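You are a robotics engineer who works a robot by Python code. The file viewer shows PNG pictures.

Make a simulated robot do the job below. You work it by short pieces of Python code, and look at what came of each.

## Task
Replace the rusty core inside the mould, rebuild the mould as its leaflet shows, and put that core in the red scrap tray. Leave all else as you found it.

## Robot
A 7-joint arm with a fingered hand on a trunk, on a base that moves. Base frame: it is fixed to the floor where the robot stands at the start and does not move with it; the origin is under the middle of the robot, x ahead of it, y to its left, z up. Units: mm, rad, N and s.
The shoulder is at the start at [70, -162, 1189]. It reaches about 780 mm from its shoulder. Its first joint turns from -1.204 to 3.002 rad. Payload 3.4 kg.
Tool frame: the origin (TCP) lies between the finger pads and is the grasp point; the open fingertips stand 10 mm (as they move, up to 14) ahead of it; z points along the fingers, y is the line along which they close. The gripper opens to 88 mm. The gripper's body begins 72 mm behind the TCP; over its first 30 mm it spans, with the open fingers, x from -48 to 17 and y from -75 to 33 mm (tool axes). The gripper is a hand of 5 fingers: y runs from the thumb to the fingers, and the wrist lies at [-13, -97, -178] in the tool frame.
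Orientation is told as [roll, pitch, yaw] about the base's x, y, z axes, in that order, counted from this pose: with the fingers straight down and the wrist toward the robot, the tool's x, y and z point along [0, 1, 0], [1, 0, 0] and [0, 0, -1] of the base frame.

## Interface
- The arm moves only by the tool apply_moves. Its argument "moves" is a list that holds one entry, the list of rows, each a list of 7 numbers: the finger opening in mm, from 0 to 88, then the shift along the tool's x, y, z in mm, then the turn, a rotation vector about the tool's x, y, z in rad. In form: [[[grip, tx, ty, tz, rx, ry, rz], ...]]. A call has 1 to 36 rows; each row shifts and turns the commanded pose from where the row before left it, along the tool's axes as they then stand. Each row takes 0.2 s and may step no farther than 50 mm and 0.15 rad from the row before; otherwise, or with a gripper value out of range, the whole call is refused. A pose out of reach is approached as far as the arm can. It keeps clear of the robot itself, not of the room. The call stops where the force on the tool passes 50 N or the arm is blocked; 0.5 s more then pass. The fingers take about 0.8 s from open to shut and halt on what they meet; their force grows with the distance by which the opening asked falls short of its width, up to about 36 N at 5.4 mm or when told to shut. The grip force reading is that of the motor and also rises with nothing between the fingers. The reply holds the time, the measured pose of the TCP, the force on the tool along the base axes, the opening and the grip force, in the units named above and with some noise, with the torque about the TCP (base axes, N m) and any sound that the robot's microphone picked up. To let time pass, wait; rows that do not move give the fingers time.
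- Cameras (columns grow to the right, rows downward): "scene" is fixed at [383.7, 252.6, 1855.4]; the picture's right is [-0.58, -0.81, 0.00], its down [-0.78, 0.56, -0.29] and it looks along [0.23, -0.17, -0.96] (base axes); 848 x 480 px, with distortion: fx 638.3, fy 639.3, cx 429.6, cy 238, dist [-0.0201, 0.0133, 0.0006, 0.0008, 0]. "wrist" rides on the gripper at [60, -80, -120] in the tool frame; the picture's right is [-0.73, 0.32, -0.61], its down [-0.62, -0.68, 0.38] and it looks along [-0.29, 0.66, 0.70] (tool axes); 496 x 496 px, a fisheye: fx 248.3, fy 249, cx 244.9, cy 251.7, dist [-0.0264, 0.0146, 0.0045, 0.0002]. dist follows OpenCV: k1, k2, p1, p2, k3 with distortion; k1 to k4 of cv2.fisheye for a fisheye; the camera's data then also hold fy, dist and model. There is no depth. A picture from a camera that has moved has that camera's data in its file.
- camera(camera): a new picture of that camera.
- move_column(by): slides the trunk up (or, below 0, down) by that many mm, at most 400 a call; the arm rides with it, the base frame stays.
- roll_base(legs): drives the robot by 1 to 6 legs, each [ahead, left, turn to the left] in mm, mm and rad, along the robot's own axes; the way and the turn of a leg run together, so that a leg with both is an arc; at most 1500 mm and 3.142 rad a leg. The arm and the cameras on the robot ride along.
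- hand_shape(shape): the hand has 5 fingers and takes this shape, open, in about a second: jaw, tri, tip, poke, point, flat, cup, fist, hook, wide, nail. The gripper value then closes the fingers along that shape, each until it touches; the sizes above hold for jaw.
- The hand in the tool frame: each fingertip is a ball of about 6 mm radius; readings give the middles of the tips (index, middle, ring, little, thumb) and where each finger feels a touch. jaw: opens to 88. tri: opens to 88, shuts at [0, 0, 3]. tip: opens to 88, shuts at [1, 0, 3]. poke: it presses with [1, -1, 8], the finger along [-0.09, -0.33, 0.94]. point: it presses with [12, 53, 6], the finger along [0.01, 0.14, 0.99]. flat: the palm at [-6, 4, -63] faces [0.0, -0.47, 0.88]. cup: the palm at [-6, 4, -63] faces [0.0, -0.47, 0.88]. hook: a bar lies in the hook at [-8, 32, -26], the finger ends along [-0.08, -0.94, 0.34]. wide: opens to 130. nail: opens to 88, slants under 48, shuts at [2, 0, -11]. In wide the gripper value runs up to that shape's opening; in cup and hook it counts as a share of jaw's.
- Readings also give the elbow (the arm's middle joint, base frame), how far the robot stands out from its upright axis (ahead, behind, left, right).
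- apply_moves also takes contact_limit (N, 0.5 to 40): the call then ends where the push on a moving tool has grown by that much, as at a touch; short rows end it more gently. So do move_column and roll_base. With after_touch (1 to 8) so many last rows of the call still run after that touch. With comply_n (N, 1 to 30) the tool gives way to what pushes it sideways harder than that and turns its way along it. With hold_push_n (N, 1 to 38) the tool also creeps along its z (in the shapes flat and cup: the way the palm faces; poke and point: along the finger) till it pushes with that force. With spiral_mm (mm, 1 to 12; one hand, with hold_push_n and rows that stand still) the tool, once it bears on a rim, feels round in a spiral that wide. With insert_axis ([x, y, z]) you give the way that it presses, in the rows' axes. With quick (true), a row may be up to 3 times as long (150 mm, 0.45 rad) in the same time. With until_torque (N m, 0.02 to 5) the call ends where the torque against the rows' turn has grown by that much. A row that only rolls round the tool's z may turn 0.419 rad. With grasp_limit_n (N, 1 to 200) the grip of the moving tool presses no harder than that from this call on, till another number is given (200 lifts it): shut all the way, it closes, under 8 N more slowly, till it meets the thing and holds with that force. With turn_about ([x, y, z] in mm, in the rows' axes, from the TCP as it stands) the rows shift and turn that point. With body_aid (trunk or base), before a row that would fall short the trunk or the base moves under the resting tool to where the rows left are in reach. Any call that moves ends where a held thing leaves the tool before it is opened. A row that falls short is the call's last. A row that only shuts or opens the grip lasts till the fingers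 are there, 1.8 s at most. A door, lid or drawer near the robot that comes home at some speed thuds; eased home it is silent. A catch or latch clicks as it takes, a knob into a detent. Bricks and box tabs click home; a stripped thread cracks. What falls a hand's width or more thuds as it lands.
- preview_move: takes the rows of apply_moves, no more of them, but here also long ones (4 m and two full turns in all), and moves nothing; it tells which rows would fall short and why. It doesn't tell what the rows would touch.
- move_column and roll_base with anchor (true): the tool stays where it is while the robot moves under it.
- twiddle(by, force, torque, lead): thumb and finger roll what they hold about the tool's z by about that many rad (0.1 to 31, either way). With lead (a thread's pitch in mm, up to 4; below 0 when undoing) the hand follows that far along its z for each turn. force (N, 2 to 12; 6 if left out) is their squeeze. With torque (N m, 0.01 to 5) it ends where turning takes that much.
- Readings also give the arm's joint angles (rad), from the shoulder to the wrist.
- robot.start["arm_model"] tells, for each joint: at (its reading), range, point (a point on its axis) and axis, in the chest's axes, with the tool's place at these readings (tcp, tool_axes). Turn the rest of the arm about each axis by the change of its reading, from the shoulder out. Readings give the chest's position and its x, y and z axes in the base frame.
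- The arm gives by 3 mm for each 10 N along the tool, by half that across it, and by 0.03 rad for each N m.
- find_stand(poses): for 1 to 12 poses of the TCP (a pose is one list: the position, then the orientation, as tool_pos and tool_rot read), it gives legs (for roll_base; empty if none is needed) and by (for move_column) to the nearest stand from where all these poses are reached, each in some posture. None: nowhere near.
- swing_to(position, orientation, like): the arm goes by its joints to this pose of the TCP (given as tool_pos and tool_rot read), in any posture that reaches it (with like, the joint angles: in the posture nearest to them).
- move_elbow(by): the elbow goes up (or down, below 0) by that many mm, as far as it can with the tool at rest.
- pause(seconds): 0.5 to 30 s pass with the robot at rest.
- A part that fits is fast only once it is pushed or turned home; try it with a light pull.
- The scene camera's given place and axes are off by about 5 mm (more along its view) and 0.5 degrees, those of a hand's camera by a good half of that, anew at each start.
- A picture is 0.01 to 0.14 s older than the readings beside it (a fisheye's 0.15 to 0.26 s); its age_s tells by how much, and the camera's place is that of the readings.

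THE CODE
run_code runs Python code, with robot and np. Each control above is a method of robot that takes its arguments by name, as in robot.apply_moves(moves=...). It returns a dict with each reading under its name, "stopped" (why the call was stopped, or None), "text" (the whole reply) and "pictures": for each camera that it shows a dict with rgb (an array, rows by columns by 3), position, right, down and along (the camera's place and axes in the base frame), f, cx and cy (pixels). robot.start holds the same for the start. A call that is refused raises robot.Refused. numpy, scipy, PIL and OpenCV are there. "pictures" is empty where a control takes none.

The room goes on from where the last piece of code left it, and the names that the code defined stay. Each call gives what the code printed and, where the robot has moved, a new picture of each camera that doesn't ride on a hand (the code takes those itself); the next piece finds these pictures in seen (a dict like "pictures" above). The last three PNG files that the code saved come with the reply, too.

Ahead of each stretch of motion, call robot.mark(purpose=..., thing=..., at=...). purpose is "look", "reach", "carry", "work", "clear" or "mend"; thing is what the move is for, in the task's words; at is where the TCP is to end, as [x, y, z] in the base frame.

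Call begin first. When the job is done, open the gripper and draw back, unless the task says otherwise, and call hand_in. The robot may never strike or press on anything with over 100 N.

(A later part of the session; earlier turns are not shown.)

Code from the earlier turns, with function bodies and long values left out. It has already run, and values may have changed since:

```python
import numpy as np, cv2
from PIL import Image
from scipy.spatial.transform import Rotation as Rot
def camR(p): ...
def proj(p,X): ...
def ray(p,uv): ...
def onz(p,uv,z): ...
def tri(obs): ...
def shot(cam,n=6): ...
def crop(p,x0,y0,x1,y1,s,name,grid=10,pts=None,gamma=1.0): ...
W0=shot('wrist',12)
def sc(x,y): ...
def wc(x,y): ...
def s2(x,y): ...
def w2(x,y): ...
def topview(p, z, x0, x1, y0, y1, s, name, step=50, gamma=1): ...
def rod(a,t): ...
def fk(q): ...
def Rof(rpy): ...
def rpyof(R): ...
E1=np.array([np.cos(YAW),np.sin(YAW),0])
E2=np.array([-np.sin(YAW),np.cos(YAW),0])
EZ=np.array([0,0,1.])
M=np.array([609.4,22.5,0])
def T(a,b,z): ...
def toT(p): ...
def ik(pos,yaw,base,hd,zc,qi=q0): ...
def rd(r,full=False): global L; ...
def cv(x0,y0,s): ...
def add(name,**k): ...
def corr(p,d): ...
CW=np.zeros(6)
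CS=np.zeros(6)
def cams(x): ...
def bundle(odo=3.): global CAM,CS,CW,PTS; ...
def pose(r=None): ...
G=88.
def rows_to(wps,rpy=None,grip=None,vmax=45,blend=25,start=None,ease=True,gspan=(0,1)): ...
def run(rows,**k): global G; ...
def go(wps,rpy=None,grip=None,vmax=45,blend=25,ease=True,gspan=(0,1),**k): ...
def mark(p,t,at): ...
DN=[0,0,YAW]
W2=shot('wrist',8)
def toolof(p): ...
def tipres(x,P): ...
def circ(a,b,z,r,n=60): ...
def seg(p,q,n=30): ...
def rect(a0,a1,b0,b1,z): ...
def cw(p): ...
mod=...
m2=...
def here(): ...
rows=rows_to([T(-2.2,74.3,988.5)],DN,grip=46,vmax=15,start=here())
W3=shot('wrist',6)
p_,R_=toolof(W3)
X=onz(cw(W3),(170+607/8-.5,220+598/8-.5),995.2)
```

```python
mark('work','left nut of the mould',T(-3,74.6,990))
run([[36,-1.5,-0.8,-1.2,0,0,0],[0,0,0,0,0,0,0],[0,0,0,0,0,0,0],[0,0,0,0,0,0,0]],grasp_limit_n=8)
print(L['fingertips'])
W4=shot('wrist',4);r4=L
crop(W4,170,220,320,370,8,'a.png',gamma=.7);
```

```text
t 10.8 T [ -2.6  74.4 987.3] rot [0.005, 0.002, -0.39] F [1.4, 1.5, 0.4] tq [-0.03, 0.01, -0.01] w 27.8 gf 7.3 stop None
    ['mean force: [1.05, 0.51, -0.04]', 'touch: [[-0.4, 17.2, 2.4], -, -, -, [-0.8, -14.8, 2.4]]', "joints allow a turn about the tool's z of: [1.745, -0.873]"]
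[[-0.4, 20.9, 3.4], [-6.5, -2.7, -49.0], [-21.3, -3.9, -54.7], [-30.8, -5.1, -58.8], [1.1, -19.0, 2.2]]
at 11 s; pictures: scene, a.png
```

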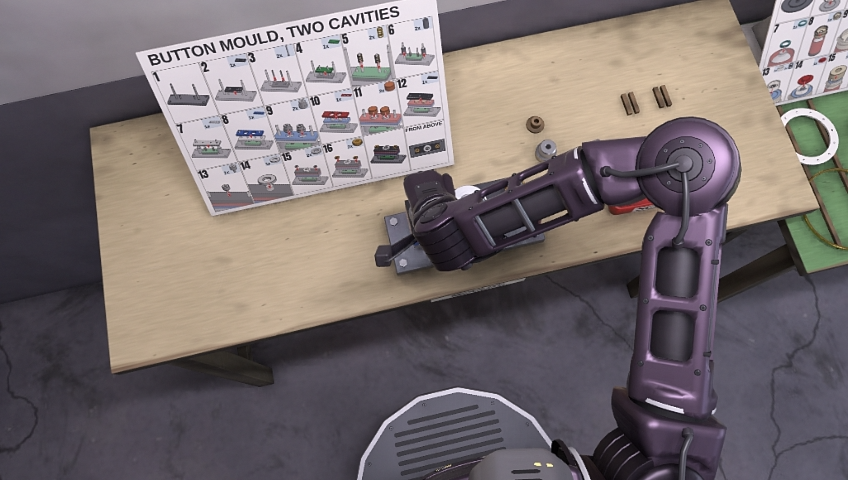

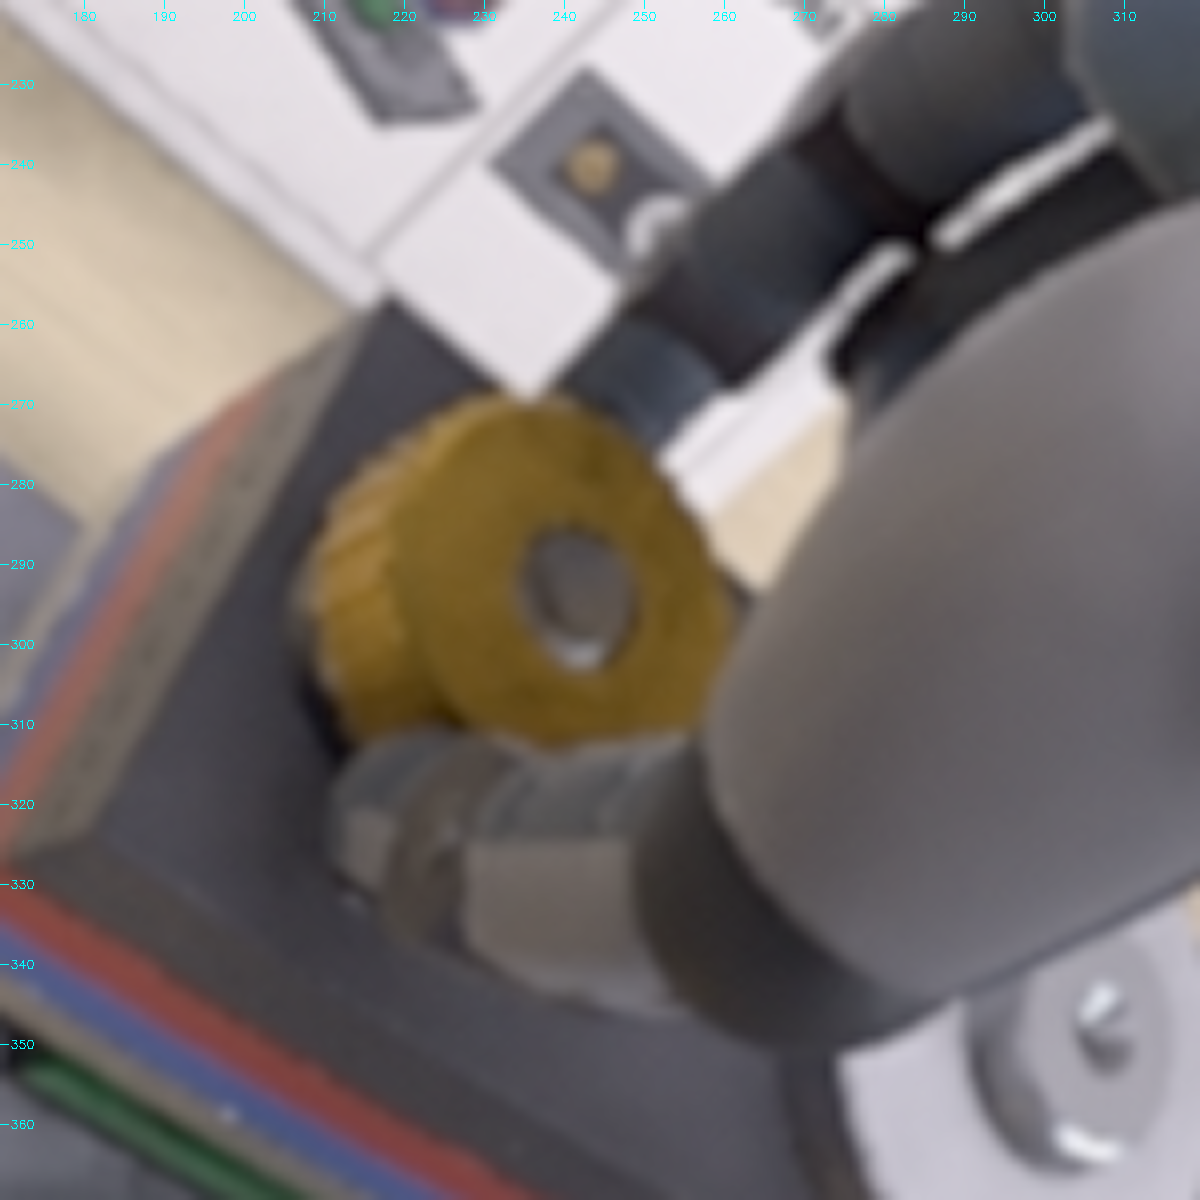

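```python
rd(robot.twiddle(by=-6.3,force=8,lead=-2))
print(L['fingertips'])
W5=shot('wrist',4);r5=L
crop(W5,170,220,320,370,8,'a.png',gamma=.7);
```

```text
t 72.7 T [ -0.7  72.5 989.5] rot [-0.001, 0.013, -0.384] F [0.1, 0.9, -0.9] tq [0.03, 0.01, -0.01] w 37.3 gf 0.0 stop None
    ['mean force: [0.22, 0.27, 0.17]', 'fingers rolled: -6.301', 'strokes: 7']
[[-0.3, 24.7, 2.7], [-6.6, -4.4, -38.7], [-20.7, -6.6, -47.4], [-30.0, -7.0, -52.1], [0.0, -26.0, 2.5]]
at 73 s; pictures: scene, a.png
```

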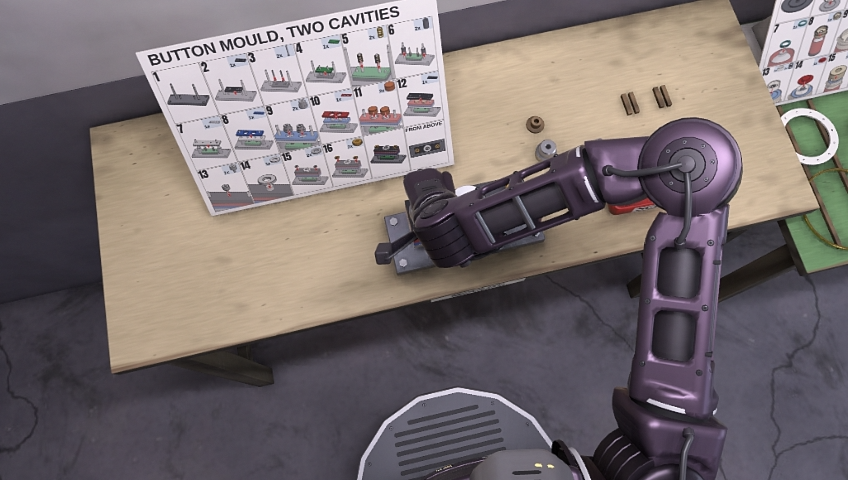

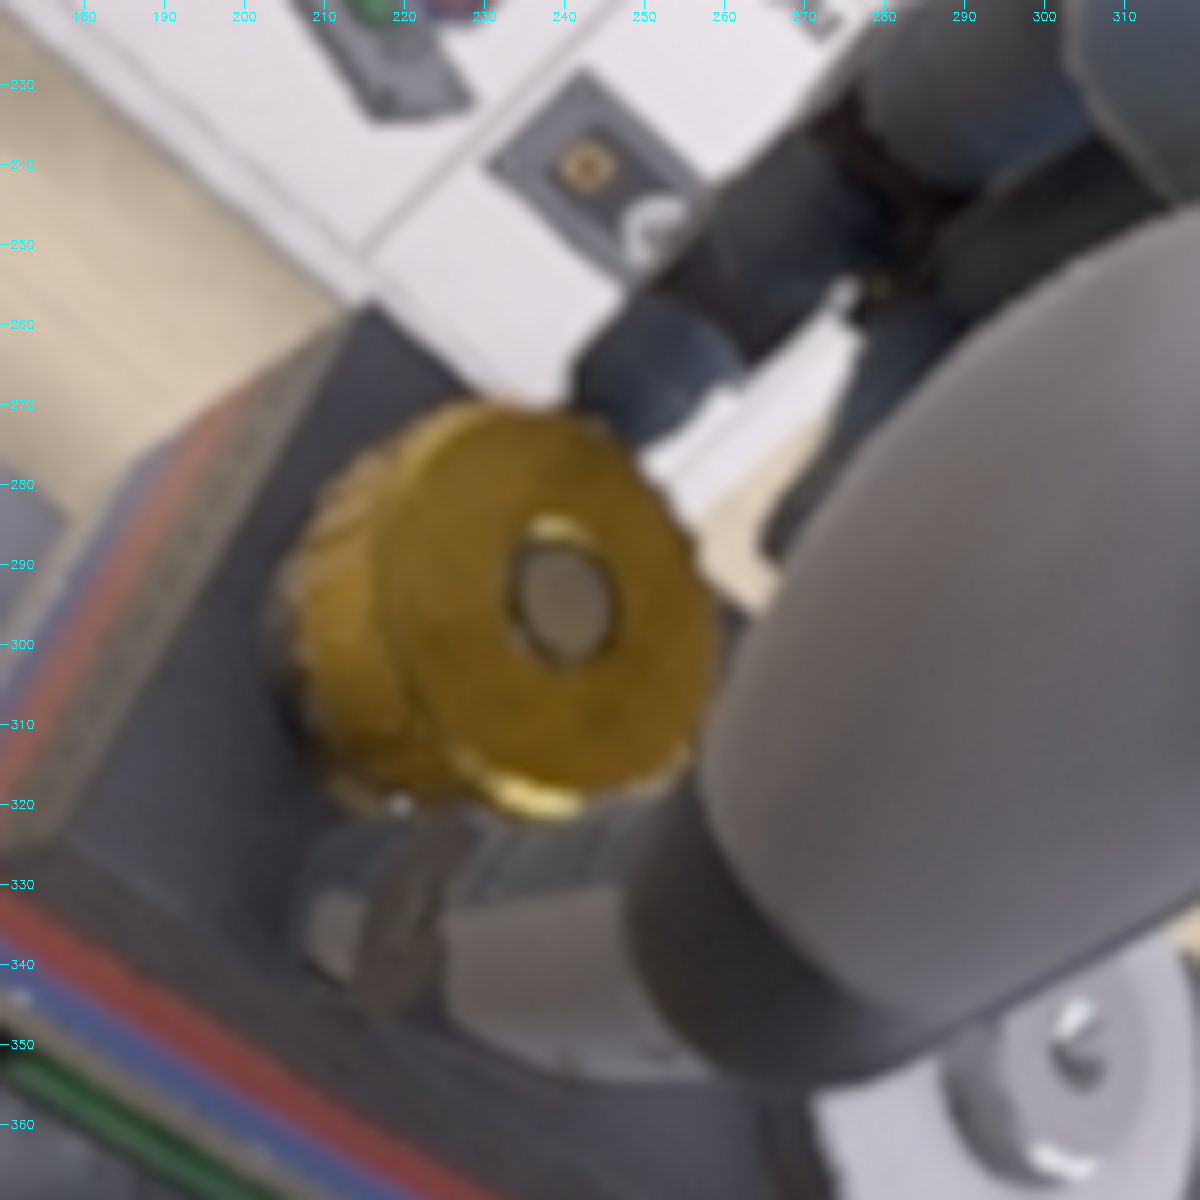

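```python
ims=[]
for W in [W3,W4,W5]:
    c=cw(W)
    # top view in table axes at nut-top height
    s=12;aa,bb=np.meshgrid(-2.5+35-(np.arange(70*s)+.5)/s,74.3+25-(np.arange(50*s)+.5)/s,indexing='ij')
    X=M+aa.ravel()[:,None]*E1+bb.ravel()[:,None]*E2+993*EZ
    uv=proj(c,X).reshape(70*s,50*s,2).astype(np.float32)
    im=cv2.remap(W['rgb'].astype(np.float32),uv[...,0],uv[...,1],cv2.INTER_CUBIC)
    im=np.ascontiguousarray((255*(np.clip(im,0,255)/255)**.6).astype(np.uint8))
    cv2.circle(im,(25*s,35*s),16*s,(255,0,255),1);cv2.circle(im,(25*s,35*s),5*s,(255,0,255),1)
    ims.append(im)
Image.fromarray(np.hstack(ims)).save('a.png')
```

```text
at 73 s; pictures: a.png
```

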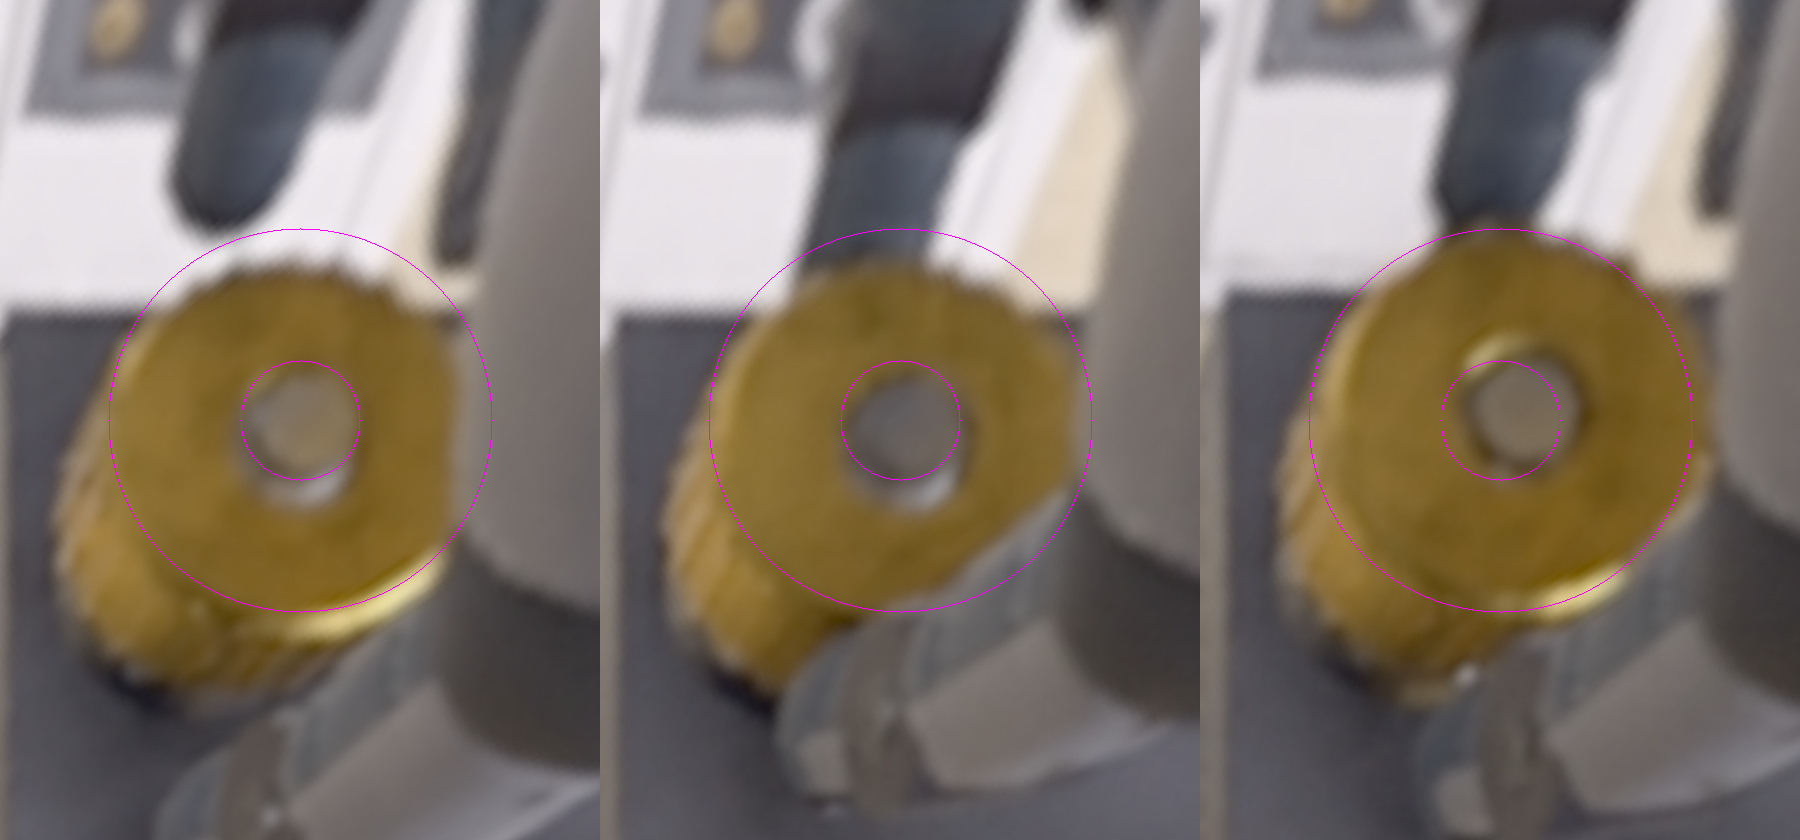

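```python
def tv(W,a,b,z,ha=35,hb=25,s=12,circles=(16,5),gamma=.6,c=None):
    c=c or cw(W)
    aa,bb=np.meshgrid(a+ha-(np.arange(int(2*ha*s))+.5)/s,b+hb-(np.arange(int(2*hb*s))+.5)/s,indexing='ij')
    X=M+aa.ravel()[:,None]*E1+bb.ravel()[:,None]*E2+z*EZ
    uv=proj(c,X).reshape(aa.shape+(2,)).astype(np.float32)
    im=cv2.remap(W['rgb'].astype(np.float32),uv[...,0],uv[...,1],cv2.INTER_CUBIC)
    im=np.ascontiguousarray((255*(np.clip(im,0,255)/255)**gamma).astype(np.uint8))
    for r in circles: cv2.circle(im,(int(hb*s),int(ha*s)),int(r*s),(255,0,255),1)
    return im
def save(ims,n): Image.fromarray(np.hstack(ims) if isinstance(ims,list) else ims).save(n)
rd(robot.twiddle(by=-18.9,force=8,lead=-1.5))
print(L['fingertips'])
W6=shot('wrist',4);r6=L
crop(W6,170,220,320,370,8,'a.png',gamma=.7);
save([tv(W5,-2.5,74.3,993),tv(W6,-2.5,74.3,993),tv(W6,-2.5,74.3,997.5)],'b.png')
```

```text
t 136.7 T [ -0.3  74.7 990.8] rot [0.0, 0.002, 0.131] F [0.6, -0.3, 1.2] tq [0.06, 0.02, 0.0] w 38.3 gf 0.0 stop None
    ['mean force: [-0.16, 0.25, 0.06]', 'fingers rolled: -6.807', 'strokes: 7']
[[-0.3, 24.7, 2.7], [-6.9, -2.5, -39.8], [-20.7, -6.6, -47.4], [-30.0, -7.0, -52.1], [1.9, -25.9, 3.5]]
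at 137 s; pictures: scene, a.png, b.png
```

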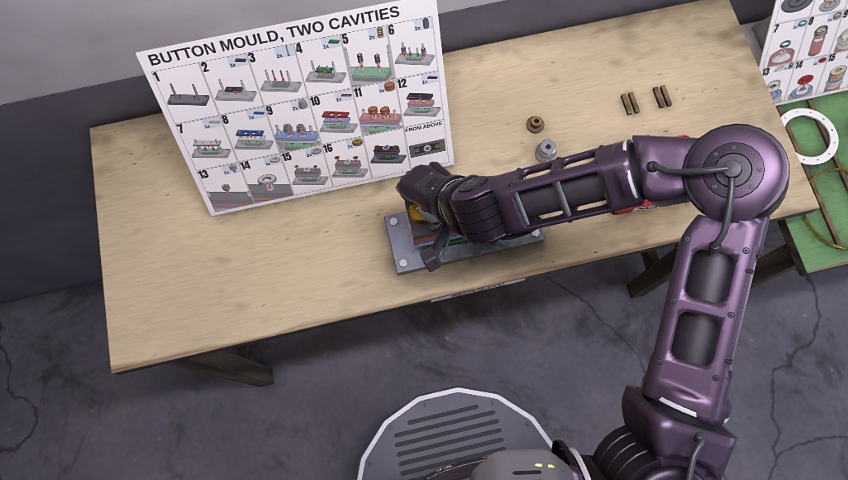

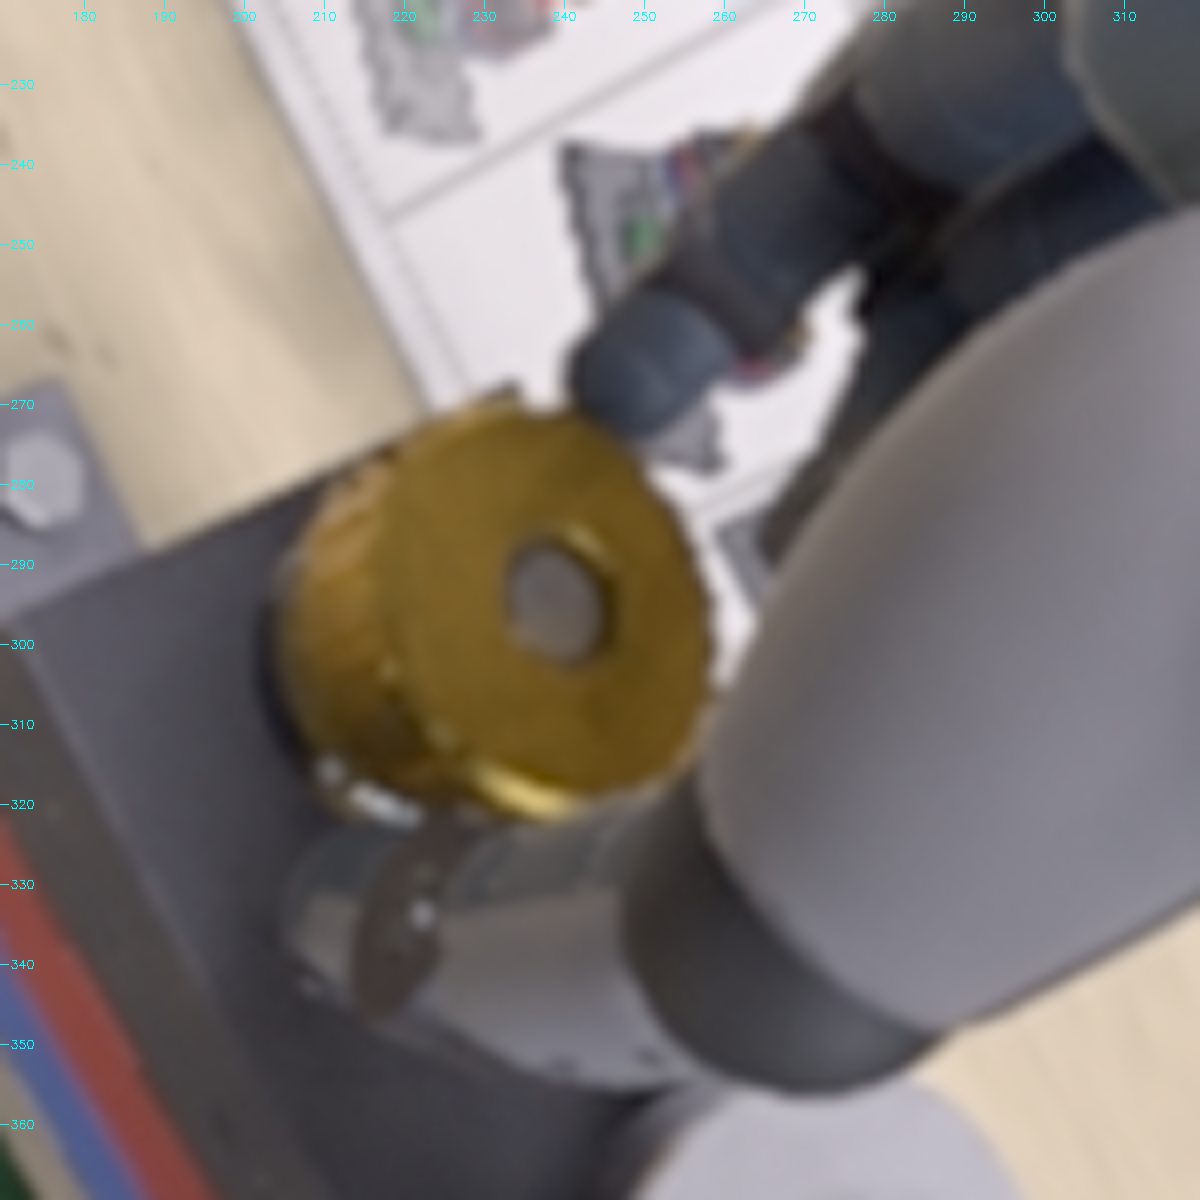

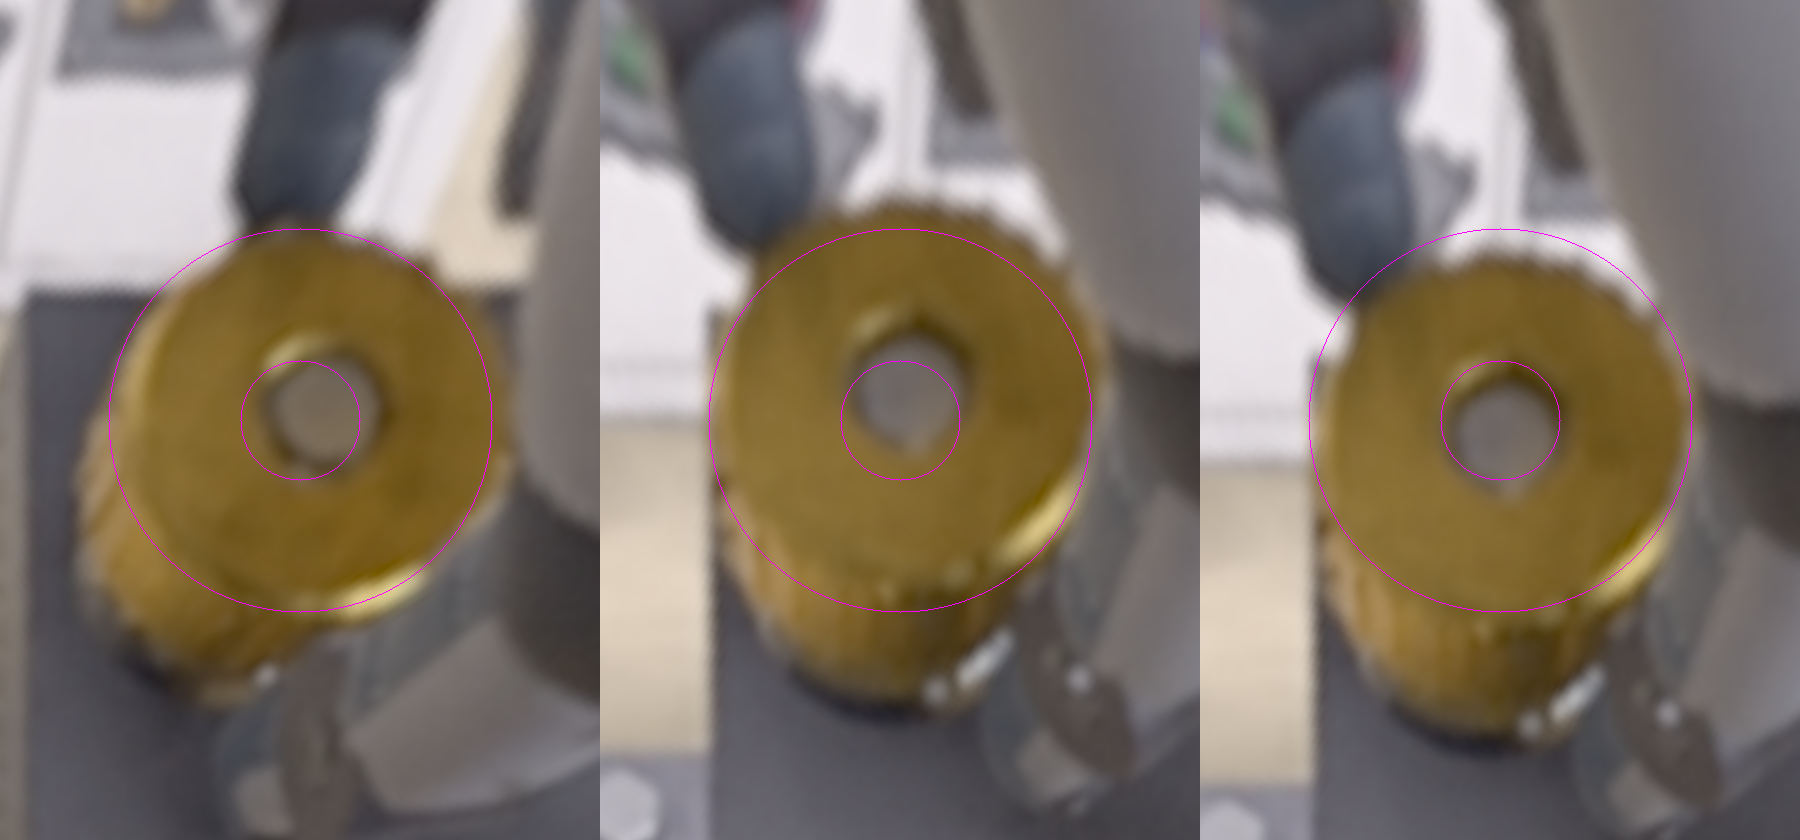

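```python
def prof(total,mx):
    n=1
    while True:
        w=np.minimum(np.minimum(np.arange(n)+1,n-np.arange(n)),2.);w/=w.sum()
        if w.max()*abs(total)<=mx: return w
        n+=1
def spin(g,ang,mx,dz=0): return [[g,0,0,float(dz*w),0,0,float(ang*w)] for w in prof(ang,mx)]
pv=robot.preview_move(moves=[spin(42,1.85,.3)+spin(42,-2.0,.15)]);print(pv['text'])
```

```text
every row is in reach
fingertips at the last pose, as now bent (base frame): [[661.0, 98.0, 988.0], [636.0, 83.0, 1031.0], [637.0, 69.0, 1038.0], [639.0, 60.0, 1043.0], [612.0, 84.0, 988.0]]
at 137 s; pictures: scene
```

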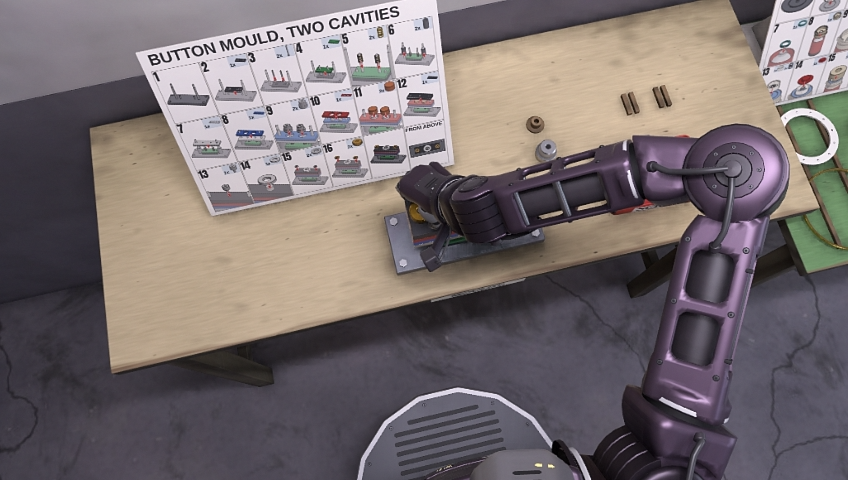

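```python
mark('work','left nut of the mould',T(-1.5,74.5,1000))
run(spin(43,1.85,.3)+[[25,0,0,0,0,0,0],[25,0,0,0,0,0,0]],grasp_limit_n=10);print(L['joint angles'],L['fingertips'])
W7=shot('wrist',3)
crop(W7,170,220,320,370,6,'a.png',gamma=.7);
```

```text
t 140.2 T [ -0.6  74.6 991. ] rot [0.001, 0.002, -1.716] F [0.0, 0.4, -0.2] tq [0.0, -0.01, -0.01] w 27.2 gf 9.9 stop None
    ['mean force: [-0.55, 0.43, -0.16]', 'touch: [[0.1, 16.0, 2.9], -, -, -, [0.0, -16.1, 2.6]]', "joints allow a turn about the tool's z of: [0.349, -2.094]"]
[2.11, -0.086, -2.337, 1.646, -1.243, 1.415, -0.428] [[0.3, 19.2, 3.5], [-7.1, -3.1, -46.2], [-20.7, -5.9, -50.9], [-30.0, -5.6, -56.3], [0.6, -20.5, 1.8]]
at 140 s; pictures: scene, a.png
```

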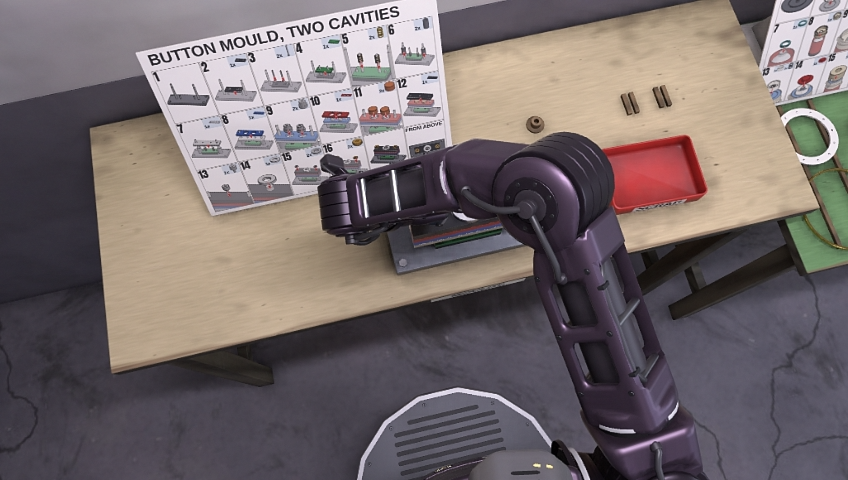

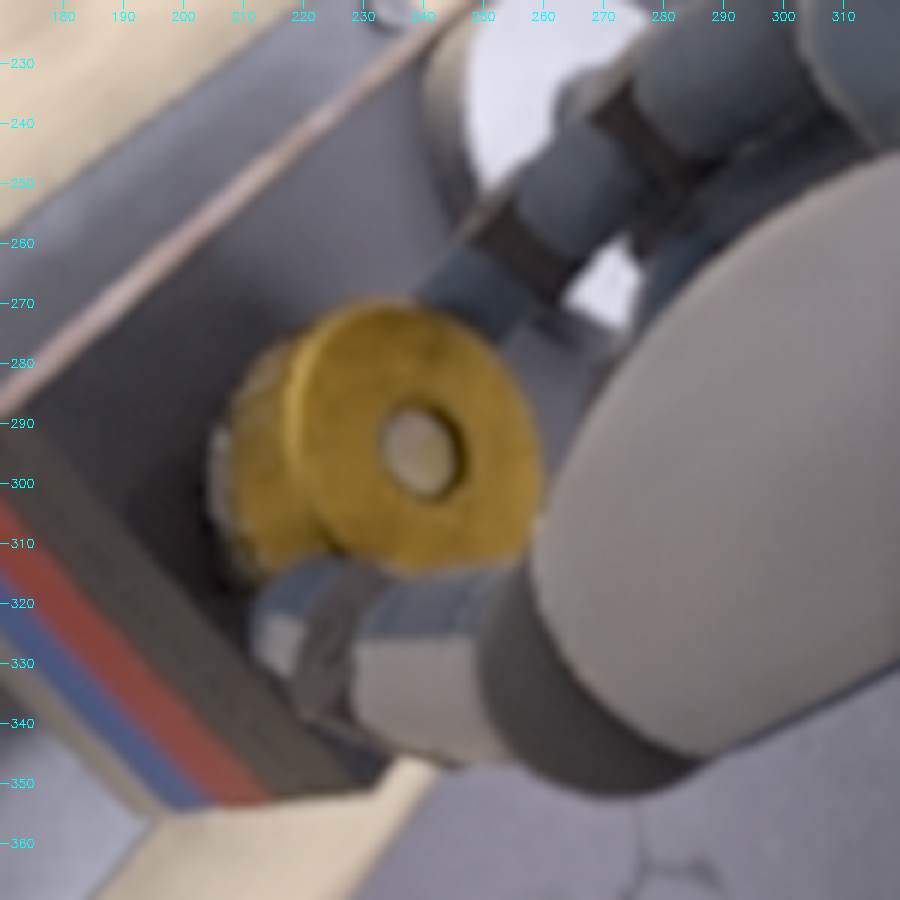

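```python
import re,ast
def touch(r=None):
    r=r or L
    m=re.search(r'touch: (.*)',r['text'])
    if not m: return None
    return ast.literal_eval(re.sub(r'(?<![\d\[ ])-(?=[,\]])|(?<=[ \[])-(?=[,\]])','None',m.group(1)))
def q_(r=None):
    r=r or L
    print('t',r['time_s'],toT(r['tool_pos']).round(1),r['tool_rot'],'F',r.get('mean force',r['contact_force']),'tq',r['torque'],'w',r['width'],'gf',r['gripper_force'],touch(r),r['stopped'])
def runq(rows,**k):
    global G,L
    L=robot.apply_moves(moves=[rows],**k);G=rows[-1][0];q_();return L
PITCH=1.5;A=1.9
Z=lambda g:[g,0,0,0,0,0,0]
turned=6.3+6.8
runq(spin(25,-A,.2,dz=-PITCH*A/6.283));turned+=A
for i in range(2):
    runq([Z(42)]+spin(42,A,.35)+[Z(25)]+spin(25,-A,.2,dz=-PITCH*A/6.283));turned+=A
    if L['stopped']:break
W8=shot('wrist',3)
crop(W8,170,220,320,370,6,'a.png',gamma=.7);
```

```text
t 143.7 [ -0.7  74.7 990.9] [0.003, -0.003, 0.184] F [0.3, 0.0, 3.7] tq [-0.02, 0.01, -0.01] w 26.8 gf 9.6 [[-0.2, 15.6, 2.8], None, None, None, [1.1, -16.2, 2.4]] None
t 149.7 [ -2.6  74.9 990.1] [-0.001, -0.005, 0.186] F [-0.2, 1.5, -0.4] tq [-0.02, -0.01, -0.04] w 26.8 gf 10.6 [[0.1, 14.9, 2.7], None, None, None, [0.2, -16.3, 1.9]] None
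t 156.0 [ -2.6  74.7 990.1] [-0.002, -0.003, 0.186] F [-2.4, 2.0, 0.2] tq [-0.02, 0.05, -0.04] w 27.0 gf 10.2 [[-0.7, 15.1, 2.7], None, None, None, [0.7, -16.5, 2.9]] None
at 156 s; pictures: scene, a.png
```

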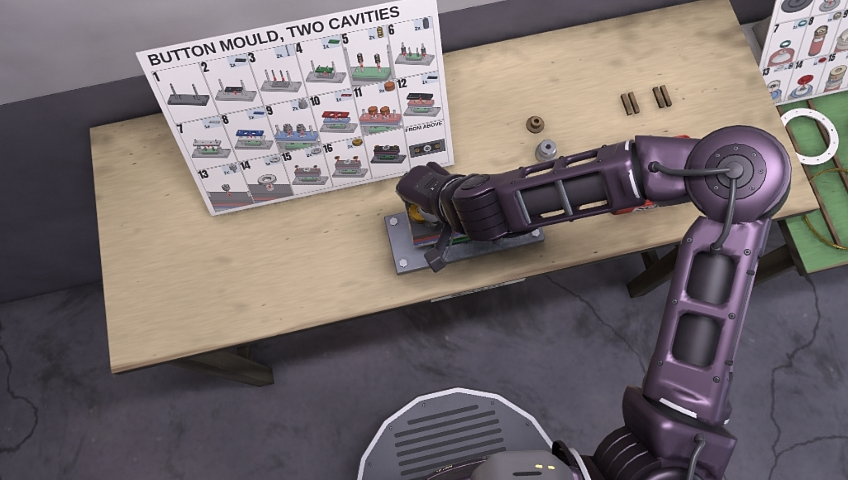

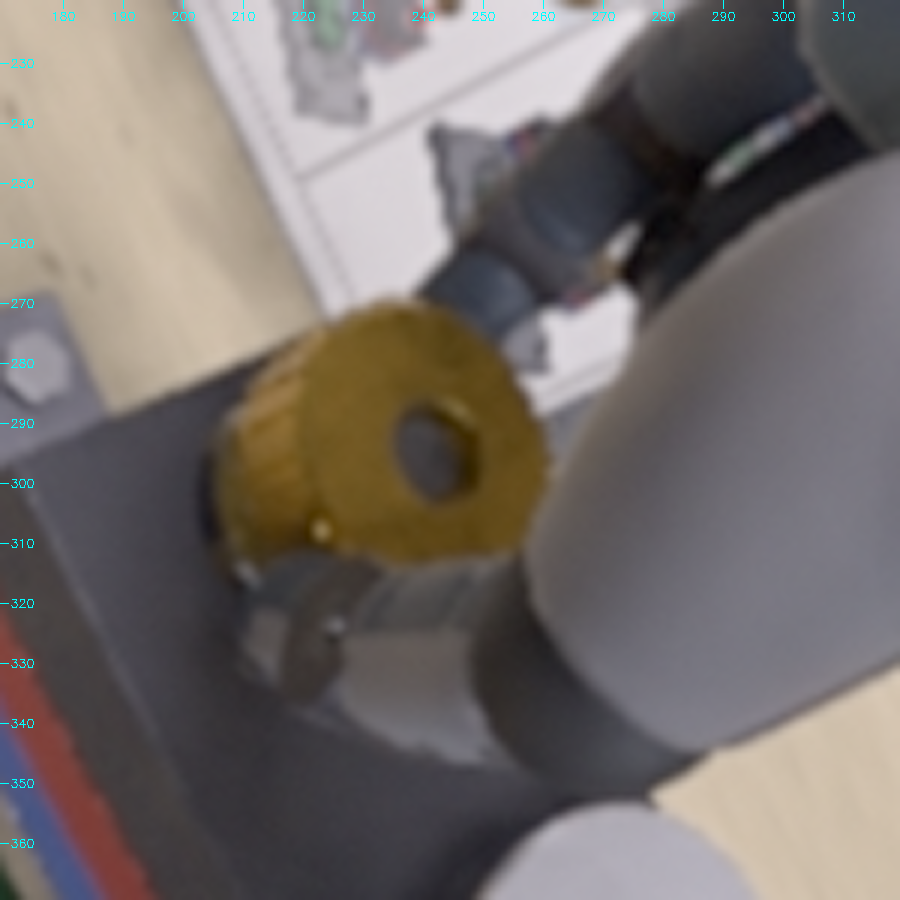

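```python
def stroke_undo(ab,ztar,pull=2.0,A=1.9,gain=.6,waspull=2.0):
    p,R=pose()
    e=T(ab[0],ab[1],ztar)-p
    e[:2]*=gain
    e[2]=-waspull+gain*(e[2]+waspull*0.4)
    d=R.T@e
    tilt=Rot.from_matrix(R.T@Rof([0,0,L['tool_rot'][2]])).as_rotvec()*.4
    back=spin(42,A,.35)
    rows=[Z(42)]+back+[Z(25)]+spin(25,-A,.2,dz=-PITCH*A/6.283-pull)
    rows[1][1:4]=d.tolist();rows[1][4:6]=[0,0]
    # keep the pure-roll rule: the first back row is small
    rows[1][4:7]=[float(tilt[0]),float(tilt[1]),0.1]; rows[2][6]+=back[0][6]-0.1
    return runq(rows)
print(spin(42,A,.35))
wp=0
for i in range(8):
    stroke_undo((-1.0,74.6),988.2+turned/6.283*PITCH,waspull=wp);wp=2.0;turned+=A
    if L['stopped'] or (i>0 and L['contact_force'][2]>-1.0): break
print(turned/6.283)
W8=shot('wrist',3)
crop(W8,170,220,320,370,6,'a.png',gamma=.7);
```

```text
[[42, 0, 0, 0.0, 0, 0, 0.15833333333333333], [42, 0, 0, 0.0, 0, 0, 0.31666666666666665], [42, 0, 0, 0.0, 0, 0, 0.31666666666666665], [42, 0, 0, 0.0, 0, 0, 0.31666666666666665], [42, 0, 0, 0.0, 0, 0, 0.31666666666666665], [42, 0, 0, 0.0, 0, 0, 0.31666666666666665], [42, 0, 0, 0.0, 0, 0, 0.15833333333333333]]
t 162.1 [ -3.1  75.4 993.5] [0.002, 0.003, 0.248] F [-3.1, 3.4, -1.4] tq [0.02, -0.04, -0.02] w 25.9 gf 7.0 [[-0.8, 14.7, 3.3], None, None, None, [0.2, -16.0, 2.5]] None
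t 169.1 [ -0.5  74.9 993.3] [0.004, 0.0, 0.317] F [-2.7, 4.6, -2.7] tq [-0.03, 0.0, -0.07] w 26.7 gf 10.1 [[0.7, 13.1, 2.6], None, None, None, [2.3, -17.2, 1.1]] None
t 176.5 [ -0.9  75.1 995.8] [-0.002, 0.004, 0.375] F [-2.5, 6.6, -2.9] tq [0.05, -0.02, -0.05] w 26.9 gf 8.2 [[1.4, 14.0, 2.9], None, None, None, [-0.2, -17.7, 2.0]] None
t 183.3 [ -1.1  74.  995.3] [0.0, 0.002, 0.427] F [-3.4, 4.8, 1.0] tq [0.02, 0.01, -0.01] w 26.4 gf 10.0 [[0.6, 14.0, 3.7], None, None, None, [-0.4, -16.5, 2.8]] None
4.201814419863121
at 183 s; pictures: scene, a.png
```

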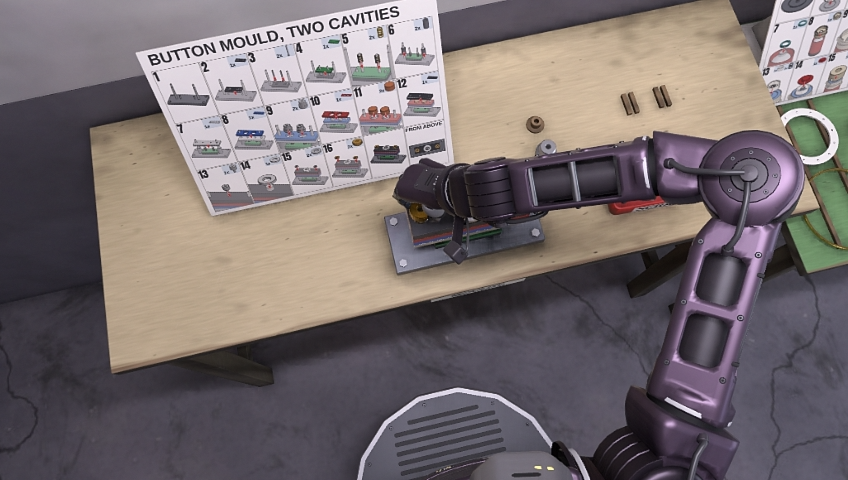

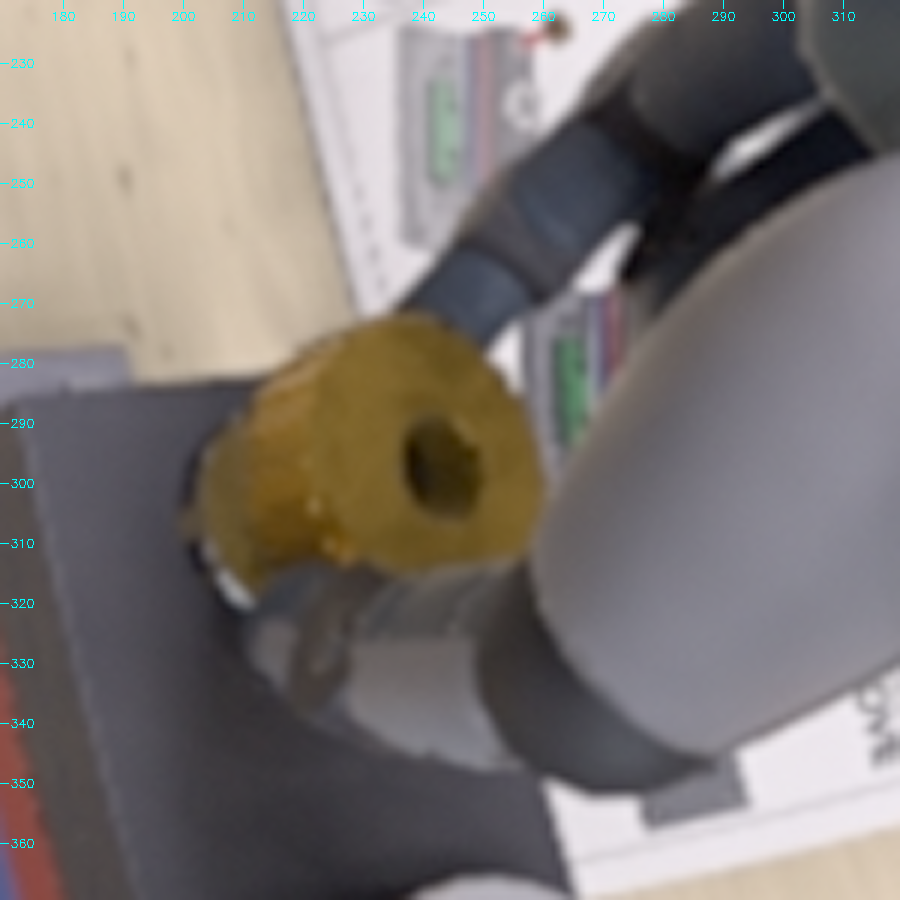

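```python
mark('carry','left nut of the mould',T(-60,175,850))
p,R=pose()
d=R.T@np.array([-0.7,0.9,2.0])
runq([[25,*d.tolist(),0,0,0]]+[[25,0,0,-4,0,0,0]]*5,contact_limit=6)
print(L['text'][-400:])
W9=shot('wrist',3)
crop(W9,150,220,320,370,6,'a.png',gamma=.7);
```

```text
t 184.9 [   1.8   73.  1015.3] [0.0, 0.0, 0.42] F [-0.3, -0.7, -0.4] tq [0.01, -0.03, -0.02] w 26.5 gf 10.2 [[1.4, 16.0, 2.5], None, None, None, [-0.5, -15.7, 1.9]] None
s: [2.058, 0.592, -2.171, 2.039, -1.815, 0.588, -2.36]
elbow: [381.3, -124.9, 1300.6]
joints allow a turn about the tool's z of: [2.443, 0.0]
trunk travel left (down, up): [-674.0, 266.0]
robot x, y, heading: [212.9, 289.0, -0.4]
stands out: [522.0, 261.0, 261.0, 388.0]
chest position: [213.1, 287.4, 1187.8]
chest axes: [[0.9206, -0.3905, -0.0009], [0.3905, 0.9206, 0.0014], [0.0003, -0.0016, 1.0]]
at 185 s; pictures: scene, a.png
```

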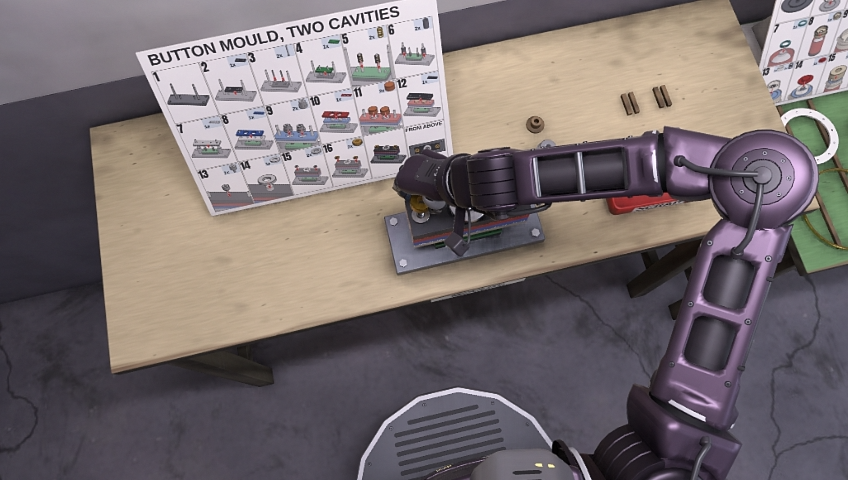

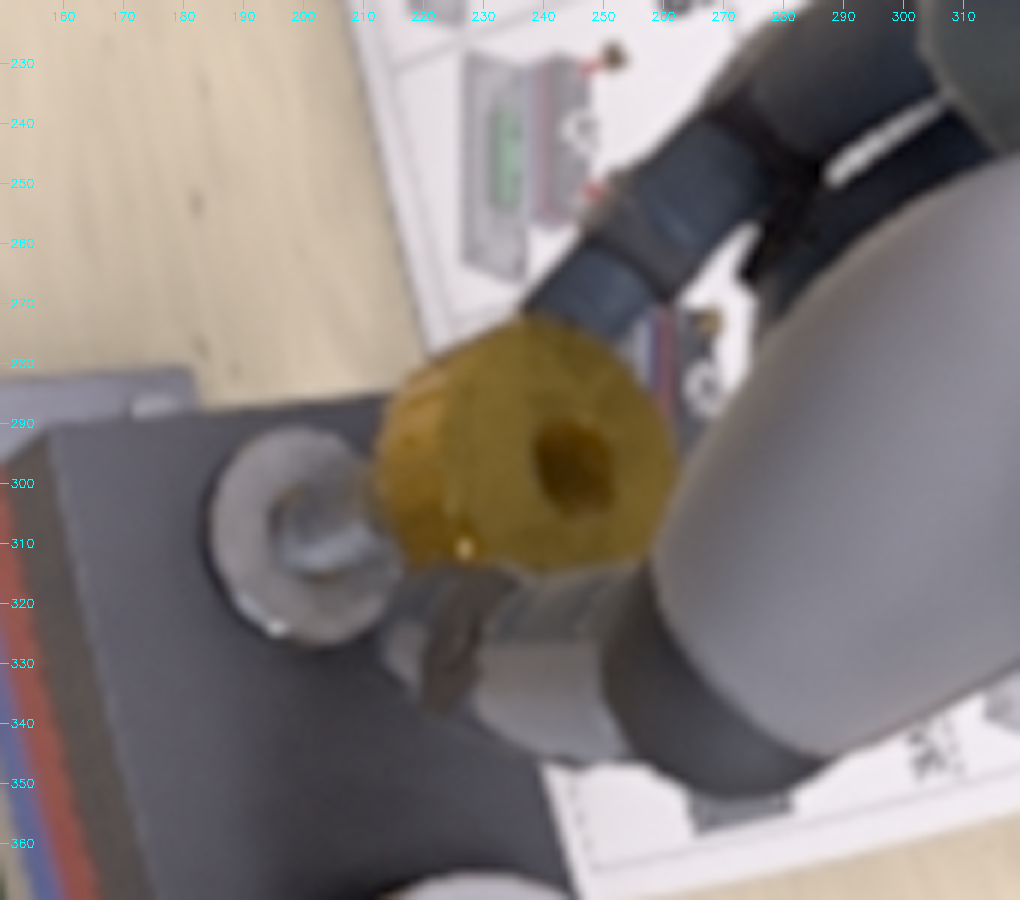

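```python
NL=(-58,165)
mark('carry','left nut of the mould',T(*NL,855))
go([T(0,85,1030),T(*NL,1010),T(*NL,872)],[0,0,-0.1],blend=[15,60],vmax=45)
Wt=shot('wrist',3)
crop(Wt,100,150,400,450,3,'a.png',gamma=.7);
```

```text
t 187.5 T [-59.5 165.3 874.4] rot [0.0, -0.006, -0.095] F [0.2, -0.2, -0.5] tq [0.01, 0.02, -0.01] w 27.1 gf 10.1 stop None
    ['touch: [[0.8, 15.4, 3.0], -, -, -, [0.9, -15.8, 2.4]]', "joints allow a turn about the tool's z of: [1.745, -1.396]"]
at 188 s; pictures: scene, a.png
```

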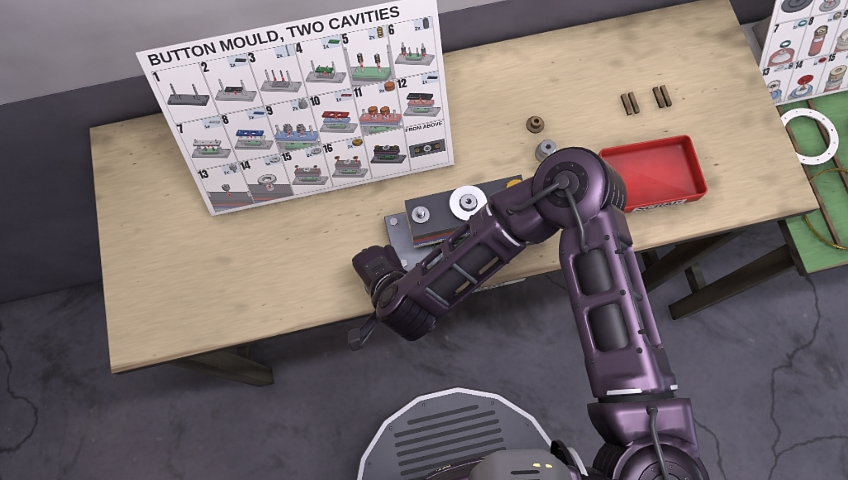

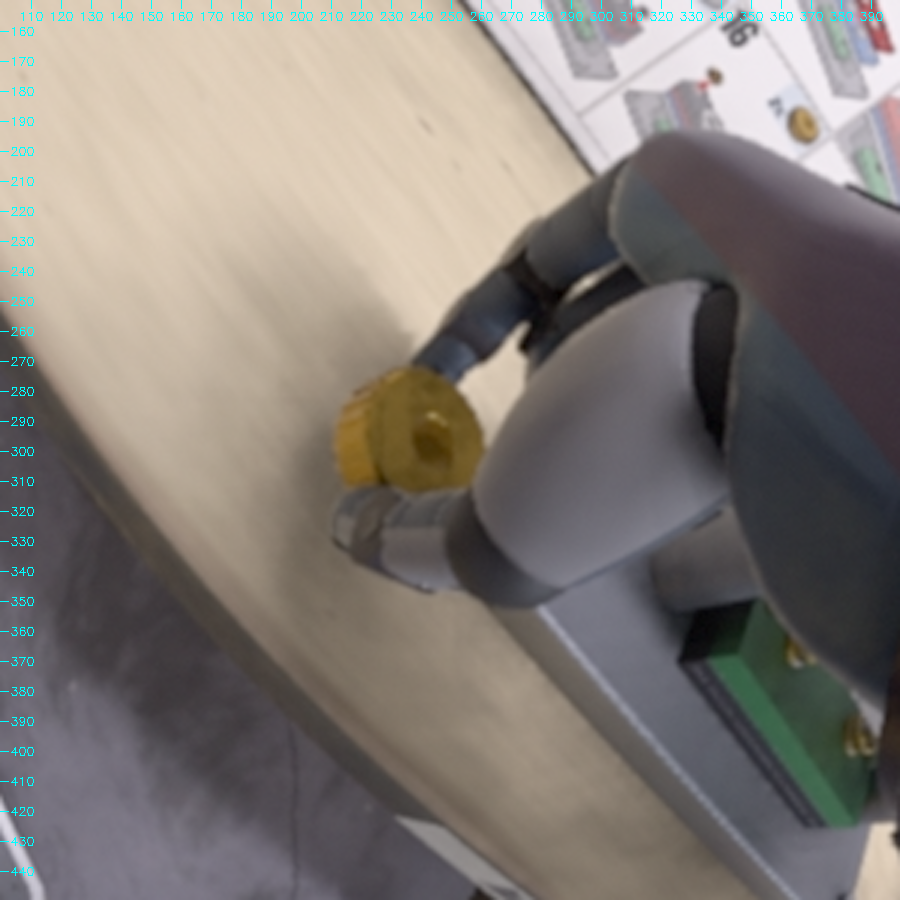

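```python
runq([[25,0,0,4,0,0,0]]*7,contact_limit=3)
Wt=shot('wrist',3)
crop(Wt,170,220,320,370,6,'a.png',gamma=.7);
```

```text
t 189.5 [-60.  165.8 853.1] [0.0, -0.006, -0.095] F [0.3, 0.1, 0.7] tq [0.01, 0.01, 0.0] w 28.0 gf 9.9 [[0.5, 15.4, 2.7], None, None, None, [0.2, -15.9, 2.4]] stopped in row 7: the force on the tool changed by as much as was asked; the commanded pose now lies on the row's line, as far along as the tool got
at 189 s; pictures: scene, a.png
```

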